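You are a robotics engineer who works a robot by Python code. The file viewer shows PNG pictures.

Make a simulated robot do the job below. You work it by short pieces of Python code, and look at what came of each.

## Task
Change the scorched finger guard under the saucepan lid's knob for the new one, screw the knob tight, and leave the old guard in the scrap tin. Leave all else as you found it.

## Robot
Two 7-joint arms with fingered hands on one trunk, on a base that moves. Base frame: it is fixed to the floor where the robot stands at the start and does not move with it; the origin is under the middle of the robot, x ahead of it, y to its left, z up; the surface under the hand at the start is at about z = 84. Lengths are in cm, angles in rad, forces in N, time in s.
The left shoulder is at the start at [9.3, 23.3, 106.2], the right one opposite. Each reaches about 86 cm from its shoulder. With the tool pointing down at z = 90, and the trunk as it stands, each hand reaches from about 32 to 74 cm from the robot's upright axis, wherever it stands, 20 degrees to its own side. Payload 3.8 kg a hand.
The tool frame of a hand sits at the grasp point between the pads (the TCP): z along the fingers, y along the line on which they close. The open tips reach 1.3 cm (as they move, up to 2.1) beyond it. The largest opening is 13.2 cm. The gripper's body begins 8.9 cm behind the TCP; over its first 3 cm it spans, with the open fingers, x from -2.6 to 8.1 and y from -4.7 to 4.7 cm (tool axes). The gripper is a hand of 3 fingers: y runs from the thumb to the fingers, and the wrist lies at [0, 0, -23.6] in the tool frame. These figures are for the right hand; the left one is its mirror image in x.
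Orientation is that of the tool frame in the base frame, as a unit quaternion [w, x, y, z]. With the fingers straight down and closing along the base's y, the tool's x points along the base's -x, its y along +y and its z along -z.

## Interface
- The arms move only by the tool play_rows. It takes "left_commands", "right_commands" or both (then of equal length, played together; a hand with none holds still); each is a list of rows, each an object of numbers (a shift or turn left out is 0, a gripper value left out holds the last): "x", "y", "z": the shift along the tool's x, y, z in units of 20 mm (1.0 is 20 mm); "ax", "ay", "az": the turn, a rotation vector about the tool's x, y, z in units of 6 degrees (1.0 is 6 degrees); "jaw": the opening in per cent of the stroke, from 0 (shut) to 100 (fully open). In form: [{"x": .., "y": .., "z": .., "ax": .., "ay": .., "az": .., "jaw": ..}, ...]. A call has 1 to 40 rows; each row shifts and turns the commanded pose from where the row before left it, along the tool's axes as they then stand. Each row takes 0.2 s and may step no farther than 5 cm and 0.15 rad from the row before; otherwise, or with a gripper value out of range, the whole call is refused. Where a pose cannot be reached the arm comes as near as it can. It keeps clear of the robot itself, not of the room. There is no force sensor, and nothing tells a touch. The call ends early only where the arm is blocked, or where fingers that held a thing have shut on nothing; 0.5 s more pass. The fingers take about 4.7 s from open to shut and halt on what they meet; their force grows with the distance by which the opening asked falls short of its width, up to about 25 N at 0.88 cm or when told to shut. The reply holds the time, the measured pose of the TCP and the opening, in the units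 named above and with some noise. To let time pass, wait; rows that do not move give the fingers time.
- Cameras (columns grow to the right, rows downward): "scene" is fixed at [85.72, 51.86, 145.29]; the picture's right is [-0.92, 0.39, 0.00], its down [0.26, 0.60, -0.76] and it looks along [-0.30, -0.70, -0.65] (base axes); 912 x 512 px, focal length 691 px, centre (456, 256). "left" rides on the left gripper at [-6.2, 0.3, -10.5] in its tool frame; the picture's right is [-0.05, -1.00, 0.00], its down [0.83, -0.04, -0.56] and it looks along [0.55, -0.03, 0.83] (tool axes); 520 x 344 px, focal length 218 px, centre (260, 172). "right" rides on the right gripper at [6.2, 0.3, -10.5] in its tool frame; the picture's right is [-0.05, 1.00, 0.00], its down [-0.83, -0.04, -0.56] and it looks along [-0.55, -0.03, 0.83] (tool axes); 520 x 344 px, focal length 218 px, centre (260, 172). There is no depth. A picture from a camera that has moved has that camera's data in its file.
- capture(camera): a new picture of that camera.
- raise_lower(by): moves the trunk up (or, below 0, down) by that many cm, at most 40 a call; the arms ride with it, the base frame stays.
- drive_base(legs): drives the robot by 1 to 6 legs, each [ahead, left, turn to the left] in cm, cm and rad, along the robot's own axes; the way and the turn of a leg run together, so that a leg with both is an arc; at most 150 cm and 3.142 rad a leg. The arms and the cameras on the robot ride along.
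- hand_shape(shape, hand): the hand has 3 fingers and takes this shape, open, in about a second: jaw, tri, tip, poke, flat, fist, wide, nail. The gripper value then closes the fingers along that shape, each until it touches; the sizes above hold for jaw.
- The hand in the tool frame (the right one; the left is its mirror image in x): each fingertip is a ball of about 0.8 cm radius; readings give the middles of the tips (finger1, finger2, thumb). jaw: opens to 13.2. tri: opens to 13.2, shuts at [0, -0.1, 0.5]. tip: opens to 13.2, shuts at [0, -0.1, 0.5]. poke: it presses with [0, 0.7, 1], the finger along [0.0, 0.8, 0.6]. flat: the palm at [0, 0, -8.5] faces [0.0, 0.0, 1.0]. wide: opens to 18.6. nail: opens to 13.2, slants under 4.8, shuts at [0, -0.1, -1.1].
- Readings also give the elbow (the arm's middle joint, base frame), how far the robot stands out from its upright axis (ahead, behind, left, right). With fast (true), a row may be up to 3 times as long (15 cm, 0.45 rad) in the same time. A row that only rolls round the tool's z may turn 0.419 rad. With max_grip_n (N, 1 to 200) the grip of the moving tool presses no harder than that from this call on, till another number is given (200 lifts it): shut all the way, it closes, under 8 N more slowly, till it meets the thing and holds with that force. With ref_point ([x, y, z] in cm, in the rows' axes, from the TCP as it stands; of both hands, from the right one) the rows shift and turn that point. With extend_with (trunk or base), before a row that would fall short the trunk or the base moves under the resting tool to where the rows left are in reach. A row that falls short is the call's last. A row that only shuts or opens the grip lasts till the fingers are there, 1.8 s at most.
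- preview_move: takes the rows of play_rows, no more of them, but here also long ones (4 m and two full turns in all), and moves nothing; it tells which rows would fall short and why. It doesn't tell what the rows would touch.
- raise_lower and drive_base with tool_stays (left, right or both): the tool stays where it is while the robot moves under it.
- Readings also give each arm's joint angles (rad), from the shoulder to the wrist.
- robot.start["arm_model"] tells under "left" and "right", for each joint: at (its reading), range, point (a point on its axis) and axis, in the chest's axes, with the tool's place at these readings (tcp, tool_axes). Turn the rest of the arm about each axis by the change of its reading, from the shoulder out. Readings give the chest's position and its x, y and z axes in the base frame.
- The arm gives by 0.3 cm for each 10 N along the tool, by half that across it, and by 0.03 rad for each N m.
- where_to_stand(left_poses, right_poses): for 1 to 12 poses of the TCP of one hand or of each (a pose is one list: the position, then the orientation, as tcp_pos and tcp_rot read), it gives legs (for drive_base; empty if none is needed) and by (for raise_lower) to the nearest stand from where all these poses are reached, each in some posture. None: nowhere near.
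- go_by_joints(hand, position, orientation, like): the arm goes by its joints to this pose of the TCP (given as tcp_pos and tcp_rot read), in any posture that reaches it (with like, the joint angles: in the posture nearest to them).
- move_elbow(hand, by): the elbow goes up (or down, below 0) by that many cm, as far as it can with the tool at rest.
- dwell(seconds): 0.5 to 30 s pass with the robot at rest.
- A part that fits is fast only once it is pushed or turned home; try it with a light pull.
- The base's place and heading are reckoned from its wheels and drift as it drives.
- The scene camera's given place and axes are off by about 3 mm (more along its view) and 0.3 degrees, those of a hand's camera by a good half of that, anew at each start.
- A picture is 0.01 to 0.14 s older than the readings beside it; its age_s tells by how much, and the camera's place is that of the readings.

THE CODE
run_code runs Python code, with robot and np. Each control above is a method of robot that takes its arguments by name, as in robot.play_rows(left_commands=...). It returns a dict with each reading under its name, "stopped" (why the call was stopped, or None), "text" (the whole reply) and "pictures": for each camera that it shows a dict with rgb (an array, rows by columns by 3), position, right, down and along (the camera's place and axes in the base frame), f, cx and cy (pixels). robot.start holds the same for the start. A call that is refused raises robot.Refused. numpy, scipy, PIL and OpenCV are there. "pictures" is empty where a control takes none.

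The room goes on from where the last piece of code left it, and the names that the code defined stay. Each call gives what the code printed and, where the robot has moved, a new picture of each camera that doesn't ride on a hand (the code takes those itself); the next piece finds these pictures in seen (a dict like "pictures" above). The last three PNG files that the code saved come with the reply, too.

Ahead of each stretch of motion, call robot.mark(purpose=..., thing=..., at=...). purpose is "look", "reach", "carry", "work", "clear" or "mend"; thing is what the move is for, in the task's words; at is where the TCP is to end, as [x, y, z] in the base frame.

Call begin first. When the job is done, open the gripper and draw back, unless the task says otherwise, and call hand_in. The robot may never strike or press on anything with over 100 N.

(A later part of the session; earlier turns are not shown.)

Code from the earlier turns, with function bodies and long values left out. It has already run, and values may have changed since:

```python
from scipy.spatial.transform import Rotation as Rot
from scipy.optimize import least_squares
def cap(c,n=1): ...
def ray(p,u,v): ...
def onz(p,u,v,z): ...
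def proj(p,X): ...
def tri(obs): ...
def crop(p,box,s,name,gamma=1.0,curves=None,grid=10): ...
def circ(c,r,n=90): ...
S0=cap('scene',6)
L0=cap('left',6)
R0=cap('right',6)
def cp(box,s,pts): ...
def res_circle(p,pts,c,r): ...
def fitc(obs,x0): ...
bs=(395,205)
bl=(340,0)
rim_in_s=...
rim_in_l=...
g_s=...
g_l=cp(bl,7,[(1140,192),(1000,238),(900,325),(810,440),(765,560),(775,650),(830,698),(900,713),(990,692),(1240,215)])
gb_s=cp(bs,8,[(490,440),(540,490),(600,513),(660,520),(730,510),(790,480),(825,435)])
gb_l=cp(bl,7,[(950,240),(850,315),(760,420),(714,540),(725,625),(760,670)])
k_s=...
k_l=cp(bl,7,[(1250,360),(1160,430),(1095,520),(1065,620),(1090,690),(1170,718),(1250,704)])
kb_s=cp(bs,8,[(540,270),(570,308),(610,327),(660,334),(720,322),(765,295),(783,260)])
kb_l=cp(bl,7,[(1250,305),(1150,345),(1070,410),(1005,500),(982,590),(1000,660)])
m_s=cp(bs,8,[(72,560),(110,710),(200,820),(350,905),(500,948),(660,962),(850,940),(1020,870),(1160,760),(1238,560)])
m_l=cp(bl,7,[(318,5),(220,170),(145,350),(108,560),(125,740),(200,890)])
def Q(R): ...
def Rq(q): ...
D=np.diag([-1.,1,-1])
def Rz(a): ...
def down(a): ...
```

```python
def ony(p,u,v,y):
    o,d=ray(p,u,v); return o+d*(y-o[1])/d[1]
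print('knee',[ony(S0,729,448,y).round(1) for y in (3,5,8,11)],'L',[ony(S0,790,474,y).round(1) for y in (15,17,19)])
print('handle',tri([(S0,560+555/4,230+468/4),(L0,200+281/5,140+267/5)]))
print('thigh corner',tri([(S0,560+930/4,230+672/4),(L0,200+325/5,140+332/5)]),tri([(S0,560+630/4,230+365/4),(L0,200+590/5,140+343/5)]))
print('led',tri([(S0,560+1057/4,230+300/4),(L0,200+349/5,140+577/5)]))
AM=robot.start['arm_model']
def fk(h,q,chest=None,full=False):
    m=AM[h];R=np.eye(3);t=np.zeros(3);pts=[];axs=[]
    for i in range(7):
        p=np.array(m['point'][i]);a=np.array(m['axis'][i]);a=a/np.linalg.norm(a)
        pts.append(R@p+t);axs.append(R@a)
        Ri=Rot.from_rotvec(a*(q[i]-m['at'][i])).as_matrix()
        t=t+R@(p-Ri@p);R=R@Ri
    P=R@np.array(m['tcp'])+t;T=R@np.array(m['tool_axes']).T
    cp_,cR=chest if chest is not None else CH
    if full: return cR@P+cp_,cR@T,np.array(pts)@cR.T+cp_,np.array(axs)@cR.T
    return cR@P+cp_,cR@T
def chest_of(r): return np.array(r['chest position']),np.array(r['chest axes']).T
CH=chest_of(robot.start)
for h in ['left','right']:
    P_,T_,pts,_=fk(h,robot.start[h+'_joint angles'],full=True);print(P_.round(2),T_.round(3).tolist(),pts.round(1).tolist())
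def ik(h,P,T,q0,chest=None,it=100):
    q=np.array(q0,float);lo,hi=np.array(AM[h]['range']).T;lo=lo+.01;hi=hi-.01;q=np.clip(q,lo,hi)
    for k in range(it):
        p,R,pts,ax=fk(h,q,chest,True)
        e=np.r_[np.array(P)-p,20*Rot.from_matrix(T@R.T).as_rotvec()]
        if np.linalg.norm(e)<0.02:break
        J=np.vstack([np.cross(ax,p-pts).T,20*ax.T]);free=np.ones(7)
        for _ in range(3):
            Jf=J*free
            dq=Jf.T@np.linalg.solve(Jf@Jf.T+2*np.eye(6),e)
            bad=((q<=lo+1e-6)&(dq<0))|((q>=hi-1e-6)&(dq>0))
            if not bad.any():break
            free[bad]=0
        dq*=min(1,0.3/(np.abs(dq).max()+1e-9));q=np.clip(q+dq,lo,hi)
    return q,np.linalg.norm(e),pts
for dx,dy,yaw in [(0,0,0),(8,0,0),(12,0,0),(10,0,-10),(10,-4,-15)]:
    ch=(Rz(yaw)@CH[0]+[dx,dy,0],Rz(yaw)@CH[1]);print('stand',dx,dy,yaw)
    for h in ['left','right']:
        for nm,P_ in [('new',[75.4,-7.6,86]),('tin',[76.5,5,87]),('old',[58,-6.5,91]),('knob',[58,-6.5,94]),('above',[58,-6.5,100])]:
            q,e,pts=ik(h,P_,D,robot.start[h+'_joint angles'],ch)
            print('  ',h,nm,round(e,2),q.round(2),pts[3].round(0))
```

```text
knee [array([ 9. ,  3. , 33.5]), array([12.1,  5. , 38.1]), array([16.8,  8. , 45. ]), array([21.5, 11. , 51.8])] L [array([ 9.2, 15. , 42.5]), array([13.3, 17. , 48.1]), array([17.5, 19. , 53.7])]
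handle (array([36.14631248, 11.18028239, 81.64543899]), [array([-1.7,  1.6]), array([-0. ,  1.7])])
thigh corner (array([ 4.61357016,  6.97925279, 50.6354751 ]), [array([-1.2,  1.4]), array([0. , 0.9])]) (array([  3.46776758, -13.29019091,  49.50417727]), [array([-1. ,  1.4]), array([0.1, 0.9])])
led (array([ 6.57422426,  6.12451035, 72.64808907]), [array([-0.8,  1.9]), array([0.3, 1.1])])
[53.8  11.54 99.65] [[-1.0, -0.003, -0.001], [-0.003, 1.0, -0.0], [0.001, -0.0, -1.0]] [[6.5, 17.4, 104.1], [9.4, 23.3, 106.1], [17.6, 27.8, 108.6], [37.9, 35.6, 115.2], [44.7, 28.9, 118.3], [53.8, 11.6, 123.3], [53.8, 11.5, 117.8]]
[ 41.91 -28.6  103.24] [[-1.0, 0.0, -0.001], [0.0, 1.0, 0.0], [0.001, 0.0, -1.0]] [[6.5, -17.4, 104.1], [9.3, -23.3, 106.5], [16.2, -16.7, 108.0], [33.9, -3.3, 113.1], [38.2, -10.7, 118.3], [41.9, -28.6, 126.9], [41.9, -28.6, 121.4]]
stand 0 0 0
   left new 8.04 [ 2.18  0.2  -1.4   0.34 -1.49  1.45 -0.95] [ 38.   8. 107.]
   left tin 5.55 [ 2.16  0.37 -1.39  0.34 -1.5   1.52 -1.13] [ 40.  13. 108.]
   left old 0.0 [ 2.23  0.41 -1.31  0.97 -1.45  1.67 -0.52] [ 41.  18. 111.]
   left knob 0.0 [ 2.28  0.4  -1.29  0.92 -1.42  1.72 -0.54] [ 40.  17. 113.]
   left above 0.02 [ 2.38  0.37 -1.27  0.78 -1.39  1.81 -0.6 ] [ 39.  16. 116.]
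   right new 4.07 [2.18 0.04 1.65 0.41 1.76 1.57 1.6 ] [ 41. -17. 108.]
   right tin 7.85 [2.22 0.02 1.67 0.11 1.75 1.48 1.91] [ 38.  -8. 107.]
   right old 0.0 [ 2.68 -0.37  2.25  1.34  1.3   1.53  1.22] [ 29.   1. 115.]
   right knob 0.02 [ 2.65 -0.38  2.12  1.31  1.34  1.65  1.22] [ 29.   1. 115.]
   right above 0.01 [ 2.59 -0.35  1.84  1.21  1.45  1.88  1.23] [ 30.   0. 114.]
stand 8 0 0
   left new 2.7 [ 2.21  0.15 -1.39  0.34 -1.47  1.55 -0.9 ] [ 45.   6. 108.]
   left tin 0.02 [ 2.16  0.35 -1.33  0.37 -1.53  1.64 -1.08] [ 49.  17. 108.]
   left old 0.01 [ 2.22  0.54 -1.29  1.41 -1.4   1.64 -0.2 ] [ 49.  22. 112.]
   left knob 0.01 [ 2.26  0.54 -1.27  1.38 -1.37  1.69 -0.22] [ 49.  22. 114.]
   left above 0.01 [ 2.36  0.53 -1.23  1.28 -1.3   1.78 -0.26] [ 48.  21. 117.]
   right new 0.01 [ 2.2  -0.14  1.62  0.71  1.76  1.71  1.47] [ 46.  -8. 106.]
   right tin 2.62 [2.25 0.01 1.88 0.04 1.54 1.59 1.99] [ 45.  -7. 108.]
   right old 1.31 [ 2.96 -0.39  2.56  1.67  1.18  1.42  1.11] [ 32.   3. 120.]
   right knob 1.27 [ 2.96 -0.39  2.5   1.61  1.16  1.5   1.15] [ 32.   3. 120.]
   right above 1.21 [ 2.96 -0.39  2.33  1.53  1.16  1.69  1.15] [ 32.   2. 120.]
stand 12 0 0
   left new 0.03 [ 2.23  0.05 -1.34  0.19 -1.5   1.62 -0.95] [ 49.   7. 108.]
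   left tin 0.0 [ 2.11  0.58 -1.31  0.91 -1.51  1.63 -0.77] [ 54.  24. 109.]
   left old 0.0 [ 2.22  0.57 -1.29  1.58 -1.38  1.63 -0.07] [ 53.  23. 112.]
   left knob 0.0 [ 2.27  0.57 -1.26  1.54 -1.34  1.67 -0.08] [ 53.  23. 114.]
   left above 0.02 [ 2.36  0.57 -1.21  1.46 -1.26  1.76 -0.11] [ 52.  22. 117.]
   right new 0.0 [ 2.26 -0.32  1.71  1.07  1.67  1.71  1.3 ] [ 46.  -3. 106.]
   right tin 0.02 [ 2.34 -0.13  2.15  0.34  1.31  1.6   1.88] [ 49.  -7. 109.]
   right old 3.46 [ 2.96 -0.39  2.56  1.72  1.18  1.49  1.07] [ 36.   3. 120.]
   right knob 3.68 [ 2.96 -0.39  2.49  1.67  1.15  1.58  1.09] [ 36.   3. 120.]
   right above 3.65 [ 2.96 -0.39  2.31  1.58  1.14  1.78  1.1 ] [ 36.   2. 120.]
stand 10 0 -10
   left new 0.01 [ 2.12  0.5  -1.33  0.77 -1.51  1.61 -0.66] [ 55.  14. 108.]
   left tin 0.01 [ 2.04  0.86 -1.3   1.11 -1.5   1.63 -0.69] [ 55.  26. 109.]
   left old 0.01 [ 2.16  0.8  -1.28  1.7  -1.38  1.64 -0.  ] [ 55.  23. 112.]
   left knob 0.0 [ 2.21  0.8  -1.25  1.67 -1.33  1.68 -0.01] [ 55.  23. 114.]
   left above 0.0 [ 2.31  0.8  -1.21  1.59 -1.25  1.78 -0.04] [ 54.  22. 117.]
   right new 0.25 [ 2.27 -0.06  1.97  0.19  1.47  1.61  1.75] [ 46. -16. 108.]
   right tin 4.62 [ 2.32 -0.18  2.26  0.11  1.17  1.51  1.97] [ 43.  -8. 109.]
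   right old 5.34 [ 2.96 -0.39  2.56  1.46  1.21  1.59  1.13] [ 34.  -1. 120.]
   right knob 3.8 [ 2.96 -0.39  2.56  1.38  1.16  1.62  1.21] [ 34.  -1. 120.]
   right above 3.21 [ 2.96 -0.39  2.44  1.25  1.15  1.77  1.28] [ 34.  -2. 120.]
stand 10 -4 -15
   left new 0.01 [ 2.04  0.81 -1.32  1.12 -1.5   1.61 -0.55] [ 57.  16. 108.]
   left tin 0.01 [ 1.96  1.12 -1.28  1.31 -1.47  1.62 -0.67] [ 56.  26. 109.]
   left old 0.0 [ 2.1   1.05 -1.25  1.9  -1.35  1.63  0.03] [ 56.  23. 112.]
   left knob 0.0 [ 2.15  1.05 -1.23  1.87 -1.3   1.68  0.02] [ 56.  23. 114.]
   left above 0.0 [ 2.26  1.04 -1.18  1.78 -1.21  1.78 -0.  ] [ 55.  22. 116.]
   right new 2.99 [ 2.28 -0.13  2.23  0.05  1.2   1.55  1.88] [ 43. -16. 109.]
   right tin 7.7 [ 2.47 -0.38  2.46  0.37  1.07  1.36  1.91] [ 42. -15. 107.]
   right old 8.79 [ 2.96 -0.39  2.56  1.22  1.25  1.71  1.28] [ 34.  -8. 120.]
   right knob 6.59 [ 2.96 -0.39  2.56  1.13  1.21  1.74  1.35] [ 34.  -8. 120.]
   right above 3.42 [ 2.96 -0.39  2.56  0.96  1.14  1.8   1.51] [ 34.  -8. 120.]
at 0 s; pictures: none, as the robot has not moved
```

```python
qR0=np.array(robot.start['right_joint angles']);qL0=np.array(robot.start['left_joint angles'])
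def stand(dx,dy,yaw): return (Rz(yaw)@CH[0]+[dx,dy,0],Rz(yaw)@CH[1])
for st in [(0,0,0),(11,0,-7)]:
    ch=stand(*st)
    for yaw in [0,90,180,-90]:
        q,e,pts=ik('right',[58,-6.5,102],down(yaw),[2.2,0.6,-1.3,1.4,-1.4,1.7,0],ch)
        print(st,yaw,round(e,2),q.round(2),pts[3].round(0))
        q2,e,pts=ik('right',[58,-6.5,102],down(yaw),[2.2,0.6,-1.3,1.4,1.7,-1.7,0],ch)
        print('    flip',round(e,2),q2.round(2),pts[3].round(0))
ch=stand(0,0,0)
for tgt,yaw in [([47,-10,104],90),([47,-1,103],90)]:
  for seed in ([2.2,0.6,-1.3,1.4,-1.4,1.7,0],[2.2,0.6,-1.3,1.4,1.7,-1.7,0]):
    q1,e,_=ik('right',tgt,down(yaw),seed,ch);print(e,q1.round(2))
    for s in np.linspace(0,1,7):
        p,R,pts,_=fk('right',qR0+(q1-qR0)*s,ch,True);print('   ',p.round(0),R[:,2].round(2),pts[3].round(0),pts[5].round(0))
```

```text
(0, 0, 0) 0 0.02 [ 2.42  0.78 -1.45  1.17 -1.2   1.75  2.51] [ 39. -28. 119.]
    flip 0.0 [ 2.3   0.75 -1.21  1.17  1.77 -1.87 -0.6 ] [ 40. -28. 116.]
(0, 0, 0) 90 0.0 [ 2.35  0.77 -1.32  1.17 -1.29  1.82  0.96] [ 39. -28. 118.]
    flip 0.02 [ 2.27  0.74 -1.15  1.17  1.73 -1.91 -2.16] [ 40. -28. 115.]
(0, 0, 0) 180 0.0 [ 2.31  0.76 -1.22  1.17 -1.36  1.87 -0.6 ] [ 40. -28. 116.]
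    flip 0.02 [ 2.4   0.78 -1.41  1.17  1.91 -1.77  2.52] [ 39. -28. 119.]
(0, 0, 0) -90 0.02 [ 2.27  0.74 -1.14  1.17 -1.42  1.91 -2.16] [ 40. -28. 115.]
    flip 0.0 [ 2.34  0.77 -1.29  1.17  1.83 -1.83  0.96] [ 39. -28. 117.]
(11, 0, -7) 0 0.01 [ 2.5   0.81 -1.43  1.56 -1.09  1.66  2.76] [ 45. -33. 122.]
    flip 0.0 [ 2.31  0.75 -1.14  1.56  1.89 -1.84 -0.3 ] [ 47. -33. 117.]
(11, 0, -7) 90 0.0 [ 2.39  0.78 -1.26  1.56 -1.19  1.76  1.24] [ 46. -33. 119.]
    flip 0.01 [ 2.26  0.73 -1.05  1.55  1.83 -1.9  -1.85] [ 47. -32. 115.]
(11, 0, -7) 180 0.0 [ 2.32  0.76 -1.15  1.56 -1.25  1.84 -0.3 ] [ 47. -33. 117.]
    flip 0.01 [ 2.47  0.8  -1.39  1.56  2.03 -1.68  2.77] [ 45. -33. 121.]
(11, 0, -7) -90 0.01 [ 2.26  0.73 -1.05  1.56 -1.31  1.9  -1.85] [ 47. -32. 115.]
    flip 0.01 [ 2.37  0.78 -1.24  1.56  1.94 -1.78  1.24] [ 46. -33. 118.]
0.00017312279857540846 [ 2.38  1.04 -1.24  1.71 -1.13  1.81  1.27]
    [ 42. -29. 103.] [-0.  0. -1.] [ 34.  -3. 113.] [ 42. -29. 127.]
    [ 31. -36. 115.] [-0.12 -0.3  -0.95] [ 36.  -8. 116.] [ 34. -29. 138.]
    [ 17. -33. 124.] [-0.38 -0.37 -0.85] [ 38. -14. 118.] [ 26. -24. 144.]
    [ 10. -20. 127.] [-0.57 -0.18 -0.8 ] [ 38. -19. 120.] [ 24. -16. 146.]
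    [ 15.  -6. 123.] [-0.52  0.1  -0.85] [ 38. -25. 120.] [ 27.  -9. 143.]
    [ 30.  -1. 114.] [-0.26  0.2  -0.94] [ 38. -30. 120.] [ 36.  -6. 137.]
    [ 47. -10. 104.] [ 0.  0. -1.] [ 36. -37. 119.] [ 47. -10. 128.]
0.0028055782875332867 [ 2.22  0.98 -1.    1.7   1.91 -1.96 -1.81]
    [ 42. -29. 103.] [-0.  0. -1.] [ 34.  -3. 113.] [ 42. -29. 127.]
    [ 41. -49. 123.] [ 0.23 -0.81 -0.54] [ 37.  -8. 115.] [ 35. -30. 136.]
    [ 26. -48. 151.] [-0.14 -0.91  0.39] [ 39. -14. 116.] [ 30. -26. 142.]
    [ 15. -21. 165.] [-0.5  -0.05  0.87] [ 40. -19. 117.] [ 27. -19. 144.]
    [ 23.   8. 152.] [-0.28  0.87  0.41] [ 40. -24. 117.] [ 30. -12. 143.]
    [ 41.  12. 124.] [ 0.13  0.84 -0.53] [ 39. -30. 116.] [ 38.  -8. 137.]
    [ 47. -10. 104.] [ 0.  0. -1.] [ 38. -36. 115.] [ 47. -10. 128.]
0.00024361971769673832 [ 2.41  0.79 -1.27  1.56 -1.16  1.77  1.36]
    [ 42. -29. 103.] [-0.  0. -1.] [ 34.  -3. 113.] [ 42. -29. 127.]
    [ 32. -35. 116.] [-0.12 -0.34 -0.93] [ 36.  -7. 116.] [ 35. -27. 138.]
    [ 18. -32. 125.] [-0.39 -0.45 -0.8 ] [ 37. -11. 118.] [ 28. -21. 144.]
    [ 10. -19. 129.] [-0.62 -0.27 -0.74] [ 38. -15. 119.] [ 25. -12. 146.]
    [ 13.  -2. 124.] [-0.61  0.03 -0.79] [ 38. -19. 120.] [ 28.  -3. 143.]
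    [ 28.   6. 114.] [-0.34  0.18 -0.92] [ 39. -24. 120.] [ 36.   1. 136.]
    [ 47.  -1. 103.] [ 0.  0. -1.] [ 38. -29. 120.] [ 47.  -1. 127.]
0.0010300060638044491 [ 2.27  0.73 -1.05  1.56  1.85 -1.92 -1.72]
    [ 42. -29. 103.] [-0.  0. -1.] [ 34.  -3. 113.] [ 42. -29. 127.]
    [ 42. -47. 124.] [ 0.26 -0.81 -0.52] [ 36.  -7. 115.] [ 36. -28. 137.]
    [ 29. -44. 153.] [-0.05 -0.9   0.43] [ 38. -11. 116.] [ 31. -23. 143.]
    [ 18. -16. 166.] [-0.43 -0.06  0.9 ] [ 39. -15. 117.] [ 28. -15. 145.]
    [ 23.  14. 152.] [-0.33  0.85  0.41] [ 40. -19. 117.] [ 31.  -6. 143.]
    [ 38.  19. 124.] [ 0.02  0.85 -0.53] [ 40. -23. 117.] [ 38.  -1. 136.]
    [ 47.  -1. 103.] [ 0.  0. -1.] [ 40. -28. 116.] [ 47.  -1. 127.]
at 0 s; pictures: none, as the robot has not moved
```

```python
def marg(h,q):
    lo,hi=np.array(AM[h]['range']).T;return float(np.min(np.minimum(q-lo,hi-q)))
for st in [(8,4,5),(8,6,8),(9,8,5),(10,8,0),(10,12,0),(7,4,12),(8,2,12),(9,4,10),(11,10,0)]:
    ch=stand(*st);print('stand',st)
    for h,nm,P_,yw in [('right','new',[75.4,-7.6,86],0),('right','tin',[76.4,5.6,86],17),('right','tinup',[76.4,5.6,92],17),('right','old',[58,-6.5,91],0),('right','oldup',[58,-6.5,97],0),('left','knob',[58,-6.5,94],0),('left','kup',[58,-6.5,100],0)]:
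        q,e,pts=ik(h,P_,down(yw),robot.start[h+'_joint angles'],ch)
        print('  ',h,nm,round(e,2),q.round(2),pts[3].round(0),round(np.linalg.norm(pts[5]-pts[1]),1))
```

```text
stand (8, 4, 5)
   right new 0.0 [ 2.16 -0.12  1.6   1.01  1.74  1.74  1.24] [ 47.  -1. 105.] 57.1
   right tin 0.01 [ 2.2  -0.03  1.62  0.4   1.78  1.67  1.47] [ 48.  -3. 107.] 62.0
   right tinup 0.21 [2.29 0.09 1.65 0.19 1.76 1.73 1.57] [ 49.  -6. 111.] 62.3
   right old 0.0 [ 2.9  -0.39  2.42  1.87  1.23  1.39  0.94] [ 33.   9. 119.] 41.7
   right oldup 0.0 [ 2.92 -0.39  2.28  1.8   1.17  1.55  0.96] [ 32.   8. 120.] 43.1
   left knob 0.01 [ 2.33  0.28 -1.28  1.09 -1.38  1.69 -0.32] [ 46.  21. 114.] 56.0
   left kup 0.01 [ 2.43  0.27 -1.24  0.98 -1.32  1.78 -0.37] [ 45.  19. 117.] 57.5
stand (8, 6, 8)
   right new 0.01 [ 2.13 -0.09  1.58  1.13  1.74  1.76  1.14] [ 48.   2. 105.] 55.6
   right tin 0.0 [ 2.19 -0.12  1.62  0.74  1.76  1.71  1.26] [ 47.   3. 106.] 59.9
   right tinup 0.01 [ 2.28 -0.05  1.63  0.66  1.72  1.79  1.29] [ 47.   2. 110.] 60.6
   right old 0.0 [ 2.79 -0.39  2.24  1.95  1.28  1.46  0.82] [ 34.  12. 117.] 39.8
   right oldup 0.0 [ 2.78 -0.39  2.05  1.88  1.22  1.64  0.83] [ 34.  11. 117.] 41.3
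   left knob 0.0 [ 2.38  0.12 -1.28  0.9  -1.38  1.69 -0.41] [ 44.  19. 113.] 58.4
   left kup 0.02 [ 2.49  0.1  -1.24  0.75 -1.33  1.78 -0.48] [ 42.  18. 117.] 59.8
stand (9, 8, 5)
   right new 0.01 [ 2.14 -0.12  1.58  1.13  1.74  1.76  1.11] [ 48.   3. 104.] 55.5
   right tin 0.02 [ 2.18 -0.16  1.57  0.78  1.8   1.73  1.22] [ 47.   4. 105.] 59.6
   right tinup 0.0 [ 2.29 -0.1   1.63  0.7   1.72  1.79  1.25] [ 47.   3. 109.] 60.2
   right old 0.0 [ 2.82 -0.39  2.28  1.95  1.26  1.44  0.79] [ 35.  12. 118.] 39.7
   right oldup 0.0 [ 2.84 -0.39  2.13  1.89  1.19  1.6   0.8 ] [ 35.  12. 119.] 41.2
   left knob 0.0 [ 2.37  0.15 -1.28  0.95 -1.37  1.69 -0.33] [ 46.  20. 114.] 57.8
   left kup 0.01 [ 2.48  0.13 -1.24  0.82 -1.32  1.78 -0.4 ] [ 44.  19. 117.] 59.3
stand (10, 8, 0)
   right new 0.02 [ 2.17 -0.18  1.59  1.05  1.74  1.75  1.17] [ 47.   1. 105.] 56.6
   right tin 0.01 [ 2.25 -0.18  1.73  0.62  1.68  1.67  1.3 ] [ 47.   2. 107.] 60.8
   right tinup 0.01 [ 2.33 -0.1   1.69  0.51  1.71  1.77  1.36] [ 47.   0. 110.] 61.5
   right old 0.0 [ 2.94 -0.39  2.46  1.9   1.21  1.36  0.86] [ 34.  11. 120.] 40.9
   right oldup 0.14 [ 2.96 -0.39  2.31  1.83  1.15  1.54  0.87] [ 34.  10. 120.] 42.6
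   left knob 0.01 [ 2.33  0.3  -1.28  1.15 -1.37  1.68 -0.2 ] [ 49.  22. 114.] 55.2
   left kup 0.01 [ 2.43  0.29 -1.24  1.05 -1.31  1.77 -0.25] [ 48.  21. 117.] 56.7
stand (10, 12, 0)
   right new 0.01 [ 2.14 -0.12  1.58  1.08  1.74  1.76  1.08] [ 48.   4. 105.] 56.2
   right tin 0.02 [ 2.2  -0.2   1.59  0.78  1.78  1.73  1.16] [ 47.   6. 106.] 59.6
   right tinup 0.0 [ 2.3  -0.13  1.63  0.71  1.73  1.8   1.2 ] [ 47.   5. 109.] 60.2
   right old 0.0 [ 2.81 -0.39  2.28  1.93  1.27  1.44  0.72] [ 36.  14. 118.] 40.1
   right oldup 0.0 [ 2.82 -0.39  2.12  1.87  1.2   1.61  0.73] [ 36.  14. 118.] 41.7
   left knob 0.0 [ 2.37  0.16 -1.29  0.94 -1.37  1.69 -0.26] [ 48.  21. 114.] 58.0
   left kup 0.01 [ 2.48  0.14 -1.25  0.8  -1.32  1.78 -0.33] [ 46.  20. 117.] 59.4
stand (7, 4, 12)
   right new 0.01 [ 2.12 -0.05  1.59  1.15  1.73  1.76  1.15] [ 47.   2. 105.] 55.2
   right tin 0.0 [ 2.17 -0.07  1.61  0.75  1.76  1.71  1.28] [ 47.   3. 106.] 59.9
   right tinup 0.0 [ 2.27 -0.01  1.63  0.67  1.71  1.79  1.31] [ 47.   2. 110.] 60.5
   right old 2.2 [ 2.22 -0.39  1.51  1.88  1.52  2.    0.74] [ 39.  10. 105.] 41.3
   right oldup 0.84 [ 2.37 -0.39  1.52  1.86  1.4   2.    0.76] [ 38.  10. 109.] 41.7
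   left knob 0.02 [ 2.4   0.06 -1.28  0.79 -1.39  1.7  -0.51] [ 41.  18. 113.] 59.5
   left kup 0.01 [ 2.52  0.02 -1.24  0.61 -1.34  1.79 -0.6 ] [ 39.  16. 116.] 60.9
stand (8, 2, 12)
   right new 0.0 [ 2.13 -0.11  1.58  1.19  1.73  1.77  1.17] [ 47.   1. 104.] 54.6
   right tin 0.0 [ 2.19 -0.12  1.61  0.77  1.76  1.71  1.31] [ 47.   2. 106.] 59.7
   right tinup 0.0 [ 2.28 -0.05  1.63  0.69  1.72  1.79  1.34] [ 48.   1. 110.] 60.4
   right old 0.0 [ 2.84 -0.39  2.3   1.97  1.26  1.43  0.91] [ 33.   9. 118.] 39.3
   right oldup 0.0 [ 2.85 -0.39  2.14  1.9   1.18  1.59  0.92] [ 33.   9. 119.] 40.9
   left knob 0.0 [ 2.37  0.16 -1.27  0.97 -1.38  1.69 -0.44] [ 43.  19. 114.] 57.6
   left kup 0.01 [ 2.48  0.14 -1.23  0.84 -1.33  1.78 -0.5 ] [ 42.  18. 117.] 59.0
stand (9, 4, 10)
   right new 0.0 [ 2.13 -0.13  1.58  1.23  1.73  1.77  1.12] [ 48.   3. 104.] 54.1
   right tin 0.01 [ 2.19 -0.17  1.61  0.86  1.75  1.72  1.24] [ 47.   4. 106.] 58.9
   right tinup 0.01 [ 2.29 -0.11  1.62  0.79  1.71  1.8   1.26] [ 47.   3. 109.] 59.5
   right old 0.0 [ 2.86 -0.39  2.32  2.    1.25  1.41  0.86] [ 34.  11. 118.] 38.6
   right oldup 0.0 [ 2.89 -0.39  2.18  1.93  1.17  1.57  0.88] [ 33.  10. 120.] 40.2
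   left knob 0.0 [ 2.37  0.16 -1.27  1.   -1.37  1.69 -0.38] [ 44.  20. 114.] 57.2
   left kup 0.0 [ 2.48  0.15 -1.23  0.88 -1.32  1.78 -0.44] [ 43.  19. 117.] 58.6
stand (11, 10, 0)
   right new 0.01 [ 2.15 -0.19  1.59  1.14  1.74  1.76  1.09] [ 48.   3. 104.] 55.4
   right tin 0.01 [ 2.24 -0.25  1.68  0.82  1.71  1.7   1.18] [ 47.   6. 106.] 59.2
   right tinup 0.0 [ 2.33 -0.18  1.66  0.75  1.7   1.79  1.21] [ 47.   5. 109.] 59.9
   right old 0.0 [ 2.92 -0.39  2.42  1.96  1.22  1.37  0.78] [ 35.  12. 119.] 39.5
   right oldup 0.0 [ 2.96 -0.38  2.29  1.89  1.14  1.53  0.8 ] [ 35.  12. 121.] 41.1
   left knob 0.02 [ 2.35  0.25 -1.28  1.11 -1.36  1.68 -0.18] [ 50.  22. 114.] 55.9
   left kup 0.02 [ 2.45  0.24 -1.24  0.99 -1.31  1.77 -0.24] [ 48.  21. 117.] 57.3
at 0 s; pictures: none, as the robot has not moved
```

```python
def holdR(az,t):
    u=np.array([np.cos(np.radians(az)),np.sin(np.radians(az)),0]);t=np.radians(t);k=np.array([0,0,1.])
    z=-np.sin(t)*u-np.cos(t)*k;x=np.cos(t)*u-np.sin(t)*k
    return np.stack([x,np.cross(z,x),z],1),u
ch=stand(10.95,-0.93,-9.7)
for az in [-60,-75,-90,-105,-120,-135]:
  for t in [30,40]:
    T,u=holdR(az,t);best=None
    for q3 in [1.2,1.5,1.8,2.1,2.4]:
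        s=qR0.copy();s[2]=q3;s[0]=2.2+(q3-1.4)*0.7
        q,e,pts=ik('right',np.array([58,-6.5,89.7])+6.5*u,T,s,ch)
        sc=marg('right',q)-e
        if best is None or sc>best[0]: best=(sc,q,e,pts)
    print(az,t,round(best[0],2),best[1].round(2),best[3][3].round(0),best[3][5].round(0))
```

```text
-60 30 0.15 [ 2.65 -0.25  2.41  1.39  1.43  1.82 -1.14] [ 42.  -8. 116.] [ 67. -22. 110.]
-60 40 0.09 [ 2.59 -0.15  2.45  1.31  1.44  1.91 -1.13] [ 44. -11. 115.] [ 69. -25. 108.]
-75 30 0.07 [ 2.7  -0.32  2.38  1.63  1.53  1.8  -1.04] [ 40.  -6. 116.] [ 63. -24. 110.]
-75 40 0.13 [ 2.65 -0.22  2.42  1.59  1.56  1.88 -1.08] [ 42.  -8. 116.] [ 64. -27. 108.]
-90 30 0.01 [ 2.78 -0.38  2.42  1.84  1.62  1.74 -0.92] [ 38.  -4. 117.] [ 58. -25. 110.]
-90 40 0.08 [ 2.71 -0.31  2.41  1.85  1.7   1.86 -1.  ] [ 40.  -6. 116.] [ 58. -28. 108.]
-105 30 -0.22 [ 2.93 -0.39  2.56  2.02  1.67  1.6  -0.78] [ 35.  -2. 119.] [ 53. -24. 110.]
-105 40 0.03 [ 2.83 -0.37  2.5   2.07  1.8   1.75 -0.89] [ 37.  -4. 118.] [ 52. -27. 108.]
-120 30 -2.67 [ 2.96 -0.39  2.56  2.12  1.71  1.6  -0.63] [ 35.  -2. 120.] [ 51. -26. 110.]
-120 40 -2.24 [ 2.96 -0.39  2.56  2.23  1.83  1.68 -0.74] [ 35.  -2. 120.] [ 48. -27. 110.]
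-135 30 -5.4 [ 2.96 -0.39  2.56  2.2   1.77  1.61 -0.49] [ 35.  -2. 120.] [ 49. -27. 110.]
-135 40 -4.86 [ 2.96 -0.39  2.56  2.32  1.9   1.69 -0.62] [ 35.  -2. 120.] [ 46. -28. 109.]
at 0 s; pictures: none, as the robot has not moved
```

```python
for i in range(3):
    p=robot.capture(camera='left')['pictures']['left'];print(p['position'],p['along'],p['right'])
cmd={h:(np.array(robot.start[h+'_tcp_pos']),Rq(robot.start[h+'_tcp_rot'])) for h in ['left','right']}
def rows_from(P,R,poses,jaws=None):
    rows=[]
    for i,(P1,R1) in enumerate(poses):
        d=R.T@(np.array(P1)-P)/2;w=np.degrees(Rot.from_matrix(R.T@R1).as_rotvec())/6
        r=dict(x=float(d[0]),y=float(d[1]),z=float(d[2]),ax=float(w[0]),ay=float(w[1]),az=float(w[2]))
        r={k:(0.0 if abs(v)<1e-7 else v) for k,v in r.items()}
        if jaws is not None and jaws[i] is not None: r['jaw']=float(jaws[i])
        rows.append(r);P,R=np.array(P1,float),R1
    return rows
def seg(A,B,n=None,step=2.5,ang=0.13,ease=True):
    (P0,R0_),(P1,R1)=A,B;P0=np.array(P0,float);P1=np.array(P1,float)
    w=Rot.from_matrix(R0_.T@R1).as_rotvec()
    k=1.15 if ease else 1
    if n is None: n=max(1,int(np.ceil(k*max(np.linalg.norm(P1-P0)/step,np.linalg.norm(w)/ang))))
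    v=np.ones(n)
    if ease and n>=6: v[0]=v[-1]=0.55
    s=np.cumsum(v)/v.sum()
    return [(P0+(P1-P0)*t,R0_@Rot.from_rotvec(w*t).as_matrix()) for t in s]
# joint fit with camera errors
def adj(p,d):
    q=dict(p);Rr=Rot.from_rotvec(d[3:6]).as_matrix()
    q['position']=np.array(p['position'])+d[:3]
    for k in ['right','down','along']: q[k]=Rr@np.array(p[k])
    return q
br=(250,100)
rim_in_r=cp(br,5,[(600,305),(540,375),(500,450),(494,510),(520,575),(580,620),(640,640),(930,222),(990,240),(1045,290),(1066,340)])
m_r=cp(br,5,[(650,215),(570,265),(490,355),(449,460),(455,530),(940,168),(1000,186)])
sets=[('rim',rim_in_s,rim_in_l,rim_in_r,88.4,7.96),('gtop',g_s,g_l,[],91,2.65),('gbot',gb_s,gb_l,[],90.2,2.65),('ktop',k_s,k_l,[],94,1.9),('kbot',kb_s,kb_l,[],93,1.8),('mat',m_s,m_l,m_r,87,9)]
def f(x):
    s,l,r=adj(S0,x[2:8]),adj(L0,x[8:14]),adj(R0,x[14:20]);out=[]
    for i,(nm,a,b,c,_,_) in enumerate(sets):
        C=[x[0],x[1],x[20+2*i]];rr=x[21+2*i]
        for p,pts in ((s,a),(l,b),(r,c)):
            if pts: out.append(res_circle(p,pts,C,rr)/0.5)
    out+= [x[2:5]/0.35,x[5:8]/0.005,x[8:11]/0.2,x[11:14]/0.003,x[14:17]/0.2,x[17:20]/0.003]
    return np.concatenate(out)
x0=np.r_[58,-6.5,np.zeros(18),np.array([[s[4],s[5]] for s in sets]).ravel()]
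sol=least_squares(f,x0);x=sol.x
print(x[:2].round(2),{s[0]:x[20+2*i:22+2*i].round(2).tolist() for i,s in enumerate(sets)},np.sqrt(np.mean(sol.fun**2)));print(x[2:20].round(3))
cs=[circ([x[0],x[1],x[20+2*i]],x[21+2*i],120) for i in range(6)]
crop(adj(S0,x[2:8]),(395,205,560,335),8,'s.png',0.7,cs);crop(adj(L0,x[8:14]),(340,0,520,160),7,'left.png',0.7,cs)
# preview in the frame before the step
def pre(P,R): return (Rz(9.74)@(np.array(P)-[10.95,-0.93,0]),Rz(9.74)@R)
C0=np.array([58,-6.5,0]);TH,uH=holdR(-65,32)
A=pre(C0+[0,0,100]+9*uH,TH);B=pre(C0+[0,0,89.6]+6.6*uH,TH)
ps=seg(cmd['right'],A)+seg(A,B);print(A[0],len(ps))
print(robot.preview_move(right_commands=rows_from(*cmd['right'],ps))['text'])
```

```text
[ 59.92  11.81 110.11] [-0.5554 -0.0299 -0.831 ] [ 0.0525 -0.9986  0.001 ]
[ 59.92  11.81 110.11] [-0.5554 -0.0299 -0.831 ] [ 0.0525 -0.9986  0.001 ]
[ 59.92  11.81 110.11] [-0.5554 -0.0299 -0.831 ] [ 0.0525 -0.9986  0.001 ]
[57.94 -7.23] {'rim': [87.62, 8.21], 'gtop': [90.16, 2.78], 'gbot': [89.3, 2.77], 'ktop': [93.32, 1.98], 'kbot': [92.19, 1.92], 'mat': [86.4, 9.28]} 0.8837019538692068
[ 0.197 -0.065  0.096  0.004 -0.001  0.003 -0.111 -0.003 -0.062 -0.002
 -0.    -0.     0.046  0.024  0.031 -0.001  0.001 -0.   ]
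[ 52.44280129  -4.9256286  100.        ] 25
every row is in reach
right fingertips at the last pose, as now bent (base frame): [[45.5, -7.9, 88.6], [44.3, -6.2, 89.9], [57.2, 1.4, 89.3]]
at 0 s; pictures: scene, s.png, left.png
```

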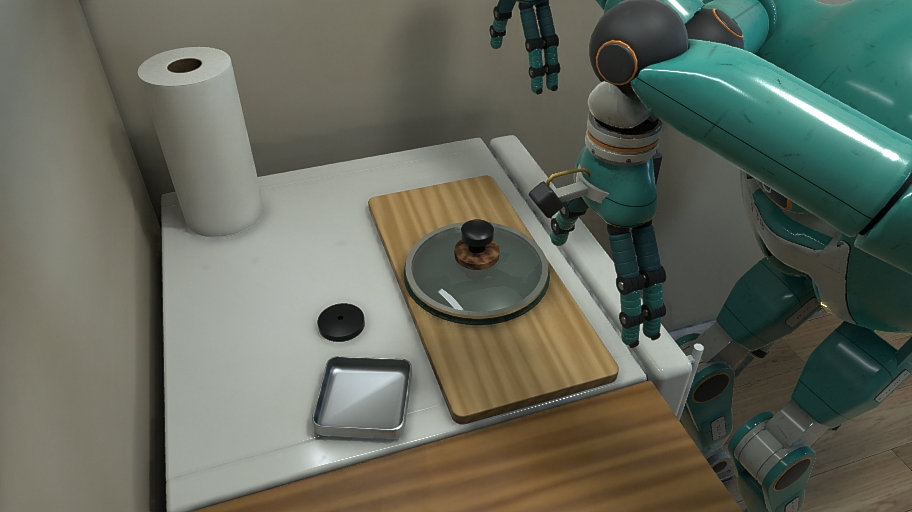

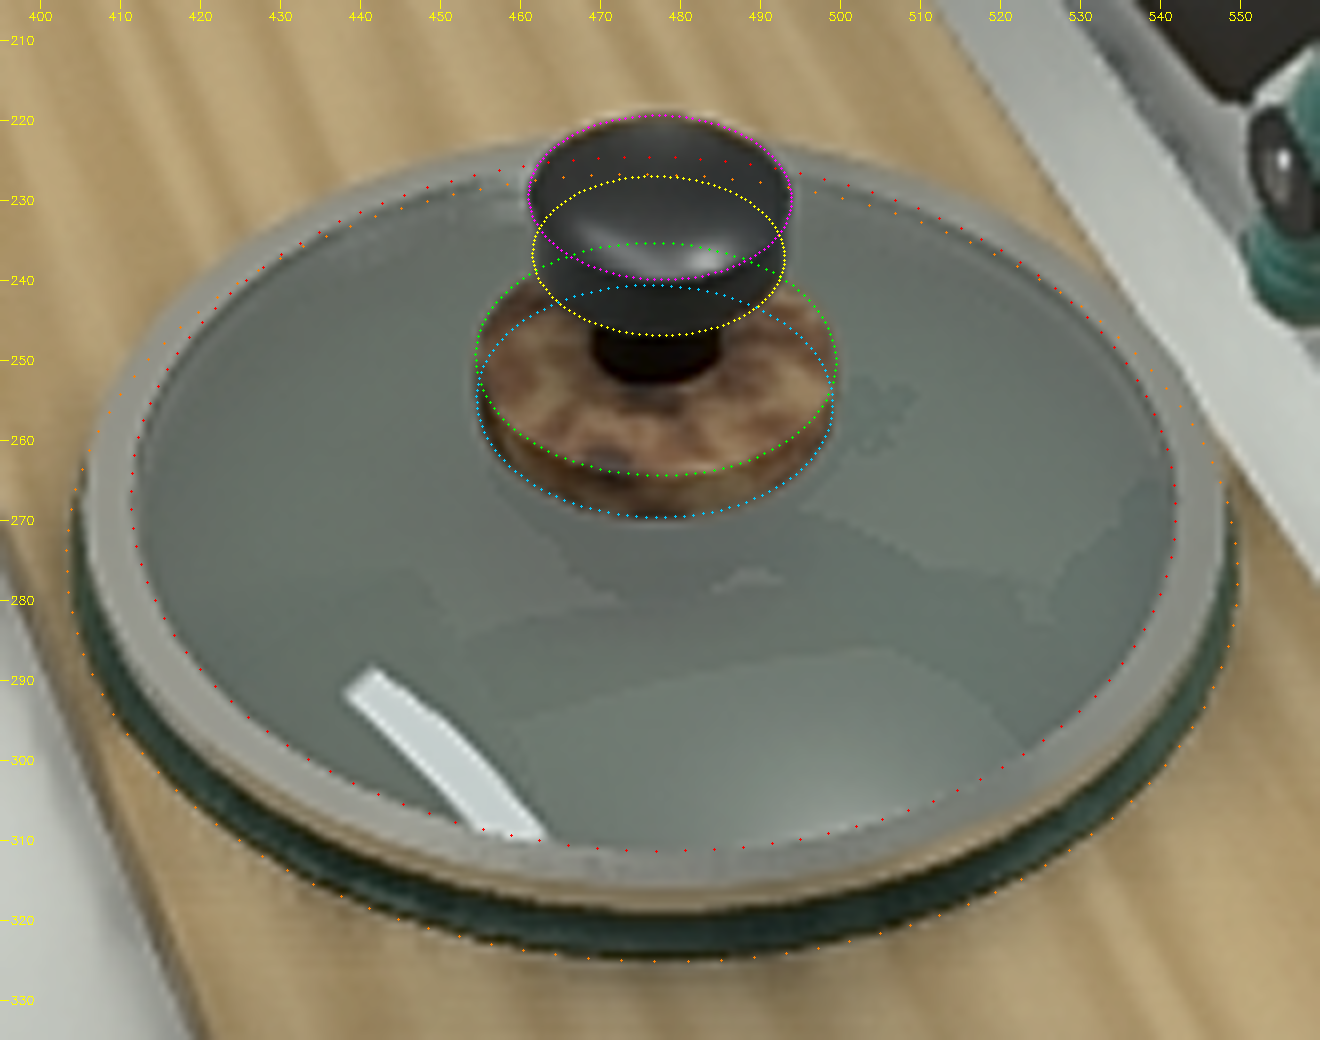

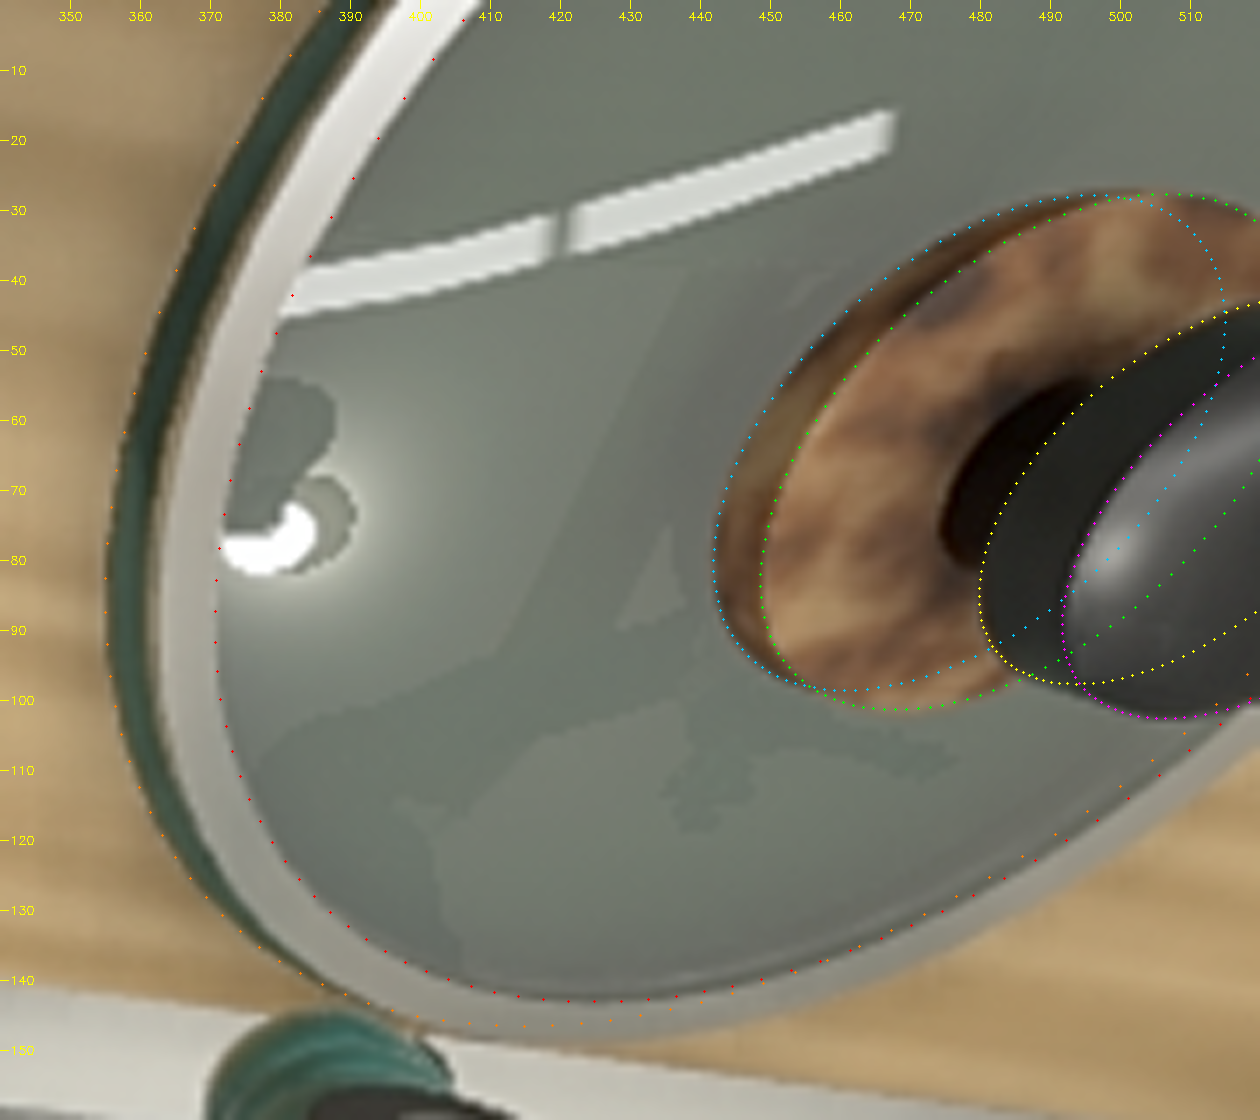

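```python
C0=np.array([57.9,-7.2,0]);TH,uH=holdR(-65,33)
A=pre(C0+[0,0,98]+9*uH,TH);B=pre(C0+[0,0,89]+6.8*uH,TH)
def Lp(P,y): return pre(P,down(y))
lp=[Lp(C0+[0,0,101],-160),Lp(C0+[0,0,92.3],-160)]+[Lp(C0+[0,0,92.3],y) for y in (-100,-65,0,80,150)]+[Lp(C0+[0,0,97],150),Lp([59,7,96],60),Lp([59,7,88],40),Lp(C0+[0,0,96],25),Lp(C0+[0,0,90],25),Lp(C0+[0,0,95],25),Lp([76.3,5,93],18),Lp([76.3,5,85.4],18),Lp([75.4,-8,90],20),Lp([75.4,-8,85.3],20),Lp([74,-8,95],20),Lp(C0+[0,0,95],25)]
rp=[A]+[B]*(len(lp)-1)
print(robot.preview_move(left_commands=rows_from(*cmd['left'],lp),right_commands=rows_from(*cmd['right'],rp))['text'])
for y in (-160,0,150):
    s=qL0.copy();s[6]=np.radians(y);print(ik('left',C0+[0,0,92.3],down(y),s,stand(10.95,-0.93,-9.74))[:2])
```

```text
every row is in reach
left fingertips at the last pose, as now bent (base frame): [[44.2, 8.6, 94.5], [42.2, 7.2, 94.5], [51.7, -4.3, 94.6]]
right fingertips at the last pose, as now bent (base frame): [[45.6, -8.7, 88.0], [44.4, -7.1, 89.3], [57.3, 0.5, 88.8]]
(array([ 2.16090831,  0.79860123, -1.23080026,  1.72962177, -1.3686963 ,
        1.67681894, -2.76351793]), np.float64(0.0010468136837512413))
(array([ 2.16091114,  0.798648  , -1.23071362,  1.73023076, -1.36856824,
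        1.67672138,  0.02958697]), np.float64(0.0010508968503913064))
(array([ 2.16096827,  0.79839419, -1.23082613,  1.72948936, -1.36873012,
        1.67678642,  2.64708058]), np.float64(0.0010478460318767062))
at 0 s; pictures: scene
```

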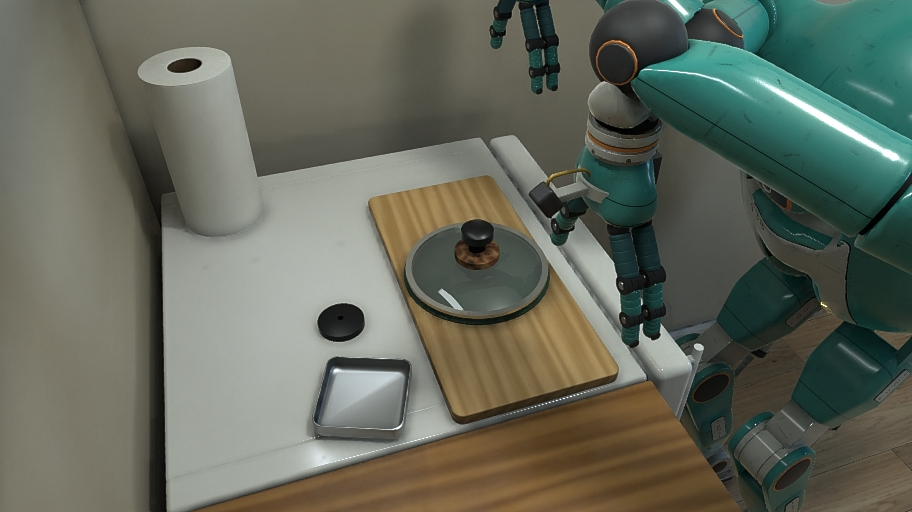

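```python
LOG=[]
def show(r,hs=('left','right')):
    print('t',r['time'],'stopped',r['stopped'],'chest',r['chest position'],'base',r['robot x, y, heading'])
    for h in hs:
        P=np.array(r[h+'_tcp_pos']);R=Rq(r[h+'_tcp_rot'])
        print(' ',h,P,'dP',(P-cmd[h][0]).round(2),'dR',Rot.from_matrix(R@cmd[h][1].T).as_rotvec().round(4),'w',r[h+'_grip_width'],'q',r[h+'_joint angles'],'elb',r[h+'_elbow'],'tips',r[h+'_fingertips'])
def play(left=None,right=None,lj=None,rj=None,quiet=False,**kw):
    global last
    n=max(len(left or []),len(right or []));a={}
    for h,ps,j in (('left',left,lj),('right',right,rj)):
        if ps is None: continue
        ps=list(ps)+[ps[-1]]*(n-len(ps))
        js=j if isinstance(j,(list,np.ndarray)) else [j]*n
        a[h+'_commands']=rows_from(*cmd[h],ps,js)
    r=robot.play_rows(**a,**kw)
    for h,ps in (('left',left),('right',right)):
        if ps is not None: cmd[h]=(np.array(ps[-1][0],float),ps[-1][1])
    last=r;LOG.append((dict(cmd),{k:v for k,v in r.items() if k!='pictures'}))
    if r['stopped']: print(r['text'])
    if not quiet: show(r)
    return r
A=pre(C0+[0,0,98.5]+10*uH,TH);LA=Lp(C0+[0,0,101],-160)
robot.mark(purpose='reach',thing='saucepan lid and its knob',at=[float(v) for v in LA[0]])
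r=play(left=seg(cmd['left'],LA,20),right=seg(cmd['right'],A,20),lj=50,rj=35)
print(r['text'],r['pictures'].keys())
L1=cap('left',3);R1=cap('right',3);S1=cap('scene',3)
crop(L1,(0,0,520,344),2,'left.png',0.8,grid=20);crop(R1,(0,0,520,344),2,'right.png',0.8,grid=20)
```

```text
t 4.5 stopped None chest [4.7, -0.03, 105.05] base [0.22, 0.12, 0.001]
  left [ 47.47   1.92 100.8 ] dP [ 0.14  0.16 -0.2 ] dR [-0.0034 -0.003  -0.0073] w 6.54 q [2.288, 0.791, -1.148, 1.604, -1.265, 1.822, -2.812] elb [39.32, 29.56, 116.17] tips [[-1.24, 4.08, 0.48], [1.17, 4.04, 0.46], [-0.03, -4.14, 0.43]]
  right [52.97 -6.45 98.69] dP [-0.06  0.    0.19] dR [ 0.001  -0.0001  0.0015] w 4.64 q [2.684, -0.105, 2.276, 1.295, 1.403, 2.018, -1.054] elb [33.13, -5.24, 119.32] tips [[1.19, 3.09, 0.52], [-1.19, 3.09, 0.44], [0.02, -3.18, 0.45]]
time: 4.5
left_tcp_pos: [47.47, 1.92, 100.8]
left_tcp_rot: [0.002, 0.967, 0.253, 0.001]
left_grip_width: 6.54
left_shape: jaw
left_fingertips: [[-1.24, 4.08, 0.48], [1.17, 4.04, 0.46], [-0.03, -4.14, 0.43]]
left_joint angles: [2.288, 0.791, -1.148, 1.604, -1.265, 1.822, -2.812]
left_elbow: [39.32, 29.56, 116.17]
right_tcp_pos: [52.97, -6.45, 98.69]
right_tcp_rot: [-0.132, 0.85, -0.444, -0.252]
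right_grip_width: 4.64
right_shape: jaw
right_fingertips: [[1.19, 3.09, 0.52], [-1.19, 3.09, 0.44], [0.02, -3.18, 0.45]]
right_joint angles: [2.684, -0.105, 2.276, 1.295, 1.403, 2.018, -1.054]
right_elbow: [33.13, -5.24, 119.32]
left joints allow a turn about the tool's z of: [0.175, -6.109]
right joints allow a turn about the tool's z of: [4.014, -1.92]
trunk travel left (down, up): [-35.3, 12.9]
robot x, y, heading: [0.22, 0.12, 0.001]
stands out: [66.2, 28.0, 36.0, 31.4]
chest position: [4.7, -0.03, 105.05]
chest axes: [[0.8755, 0.0, -0.4832], [0.0, 1.0, 0.0], [0.4832, 0.0, 0.8755]] dict_keys([])
at 4 s; pictures: scene, left.png, right.png
```

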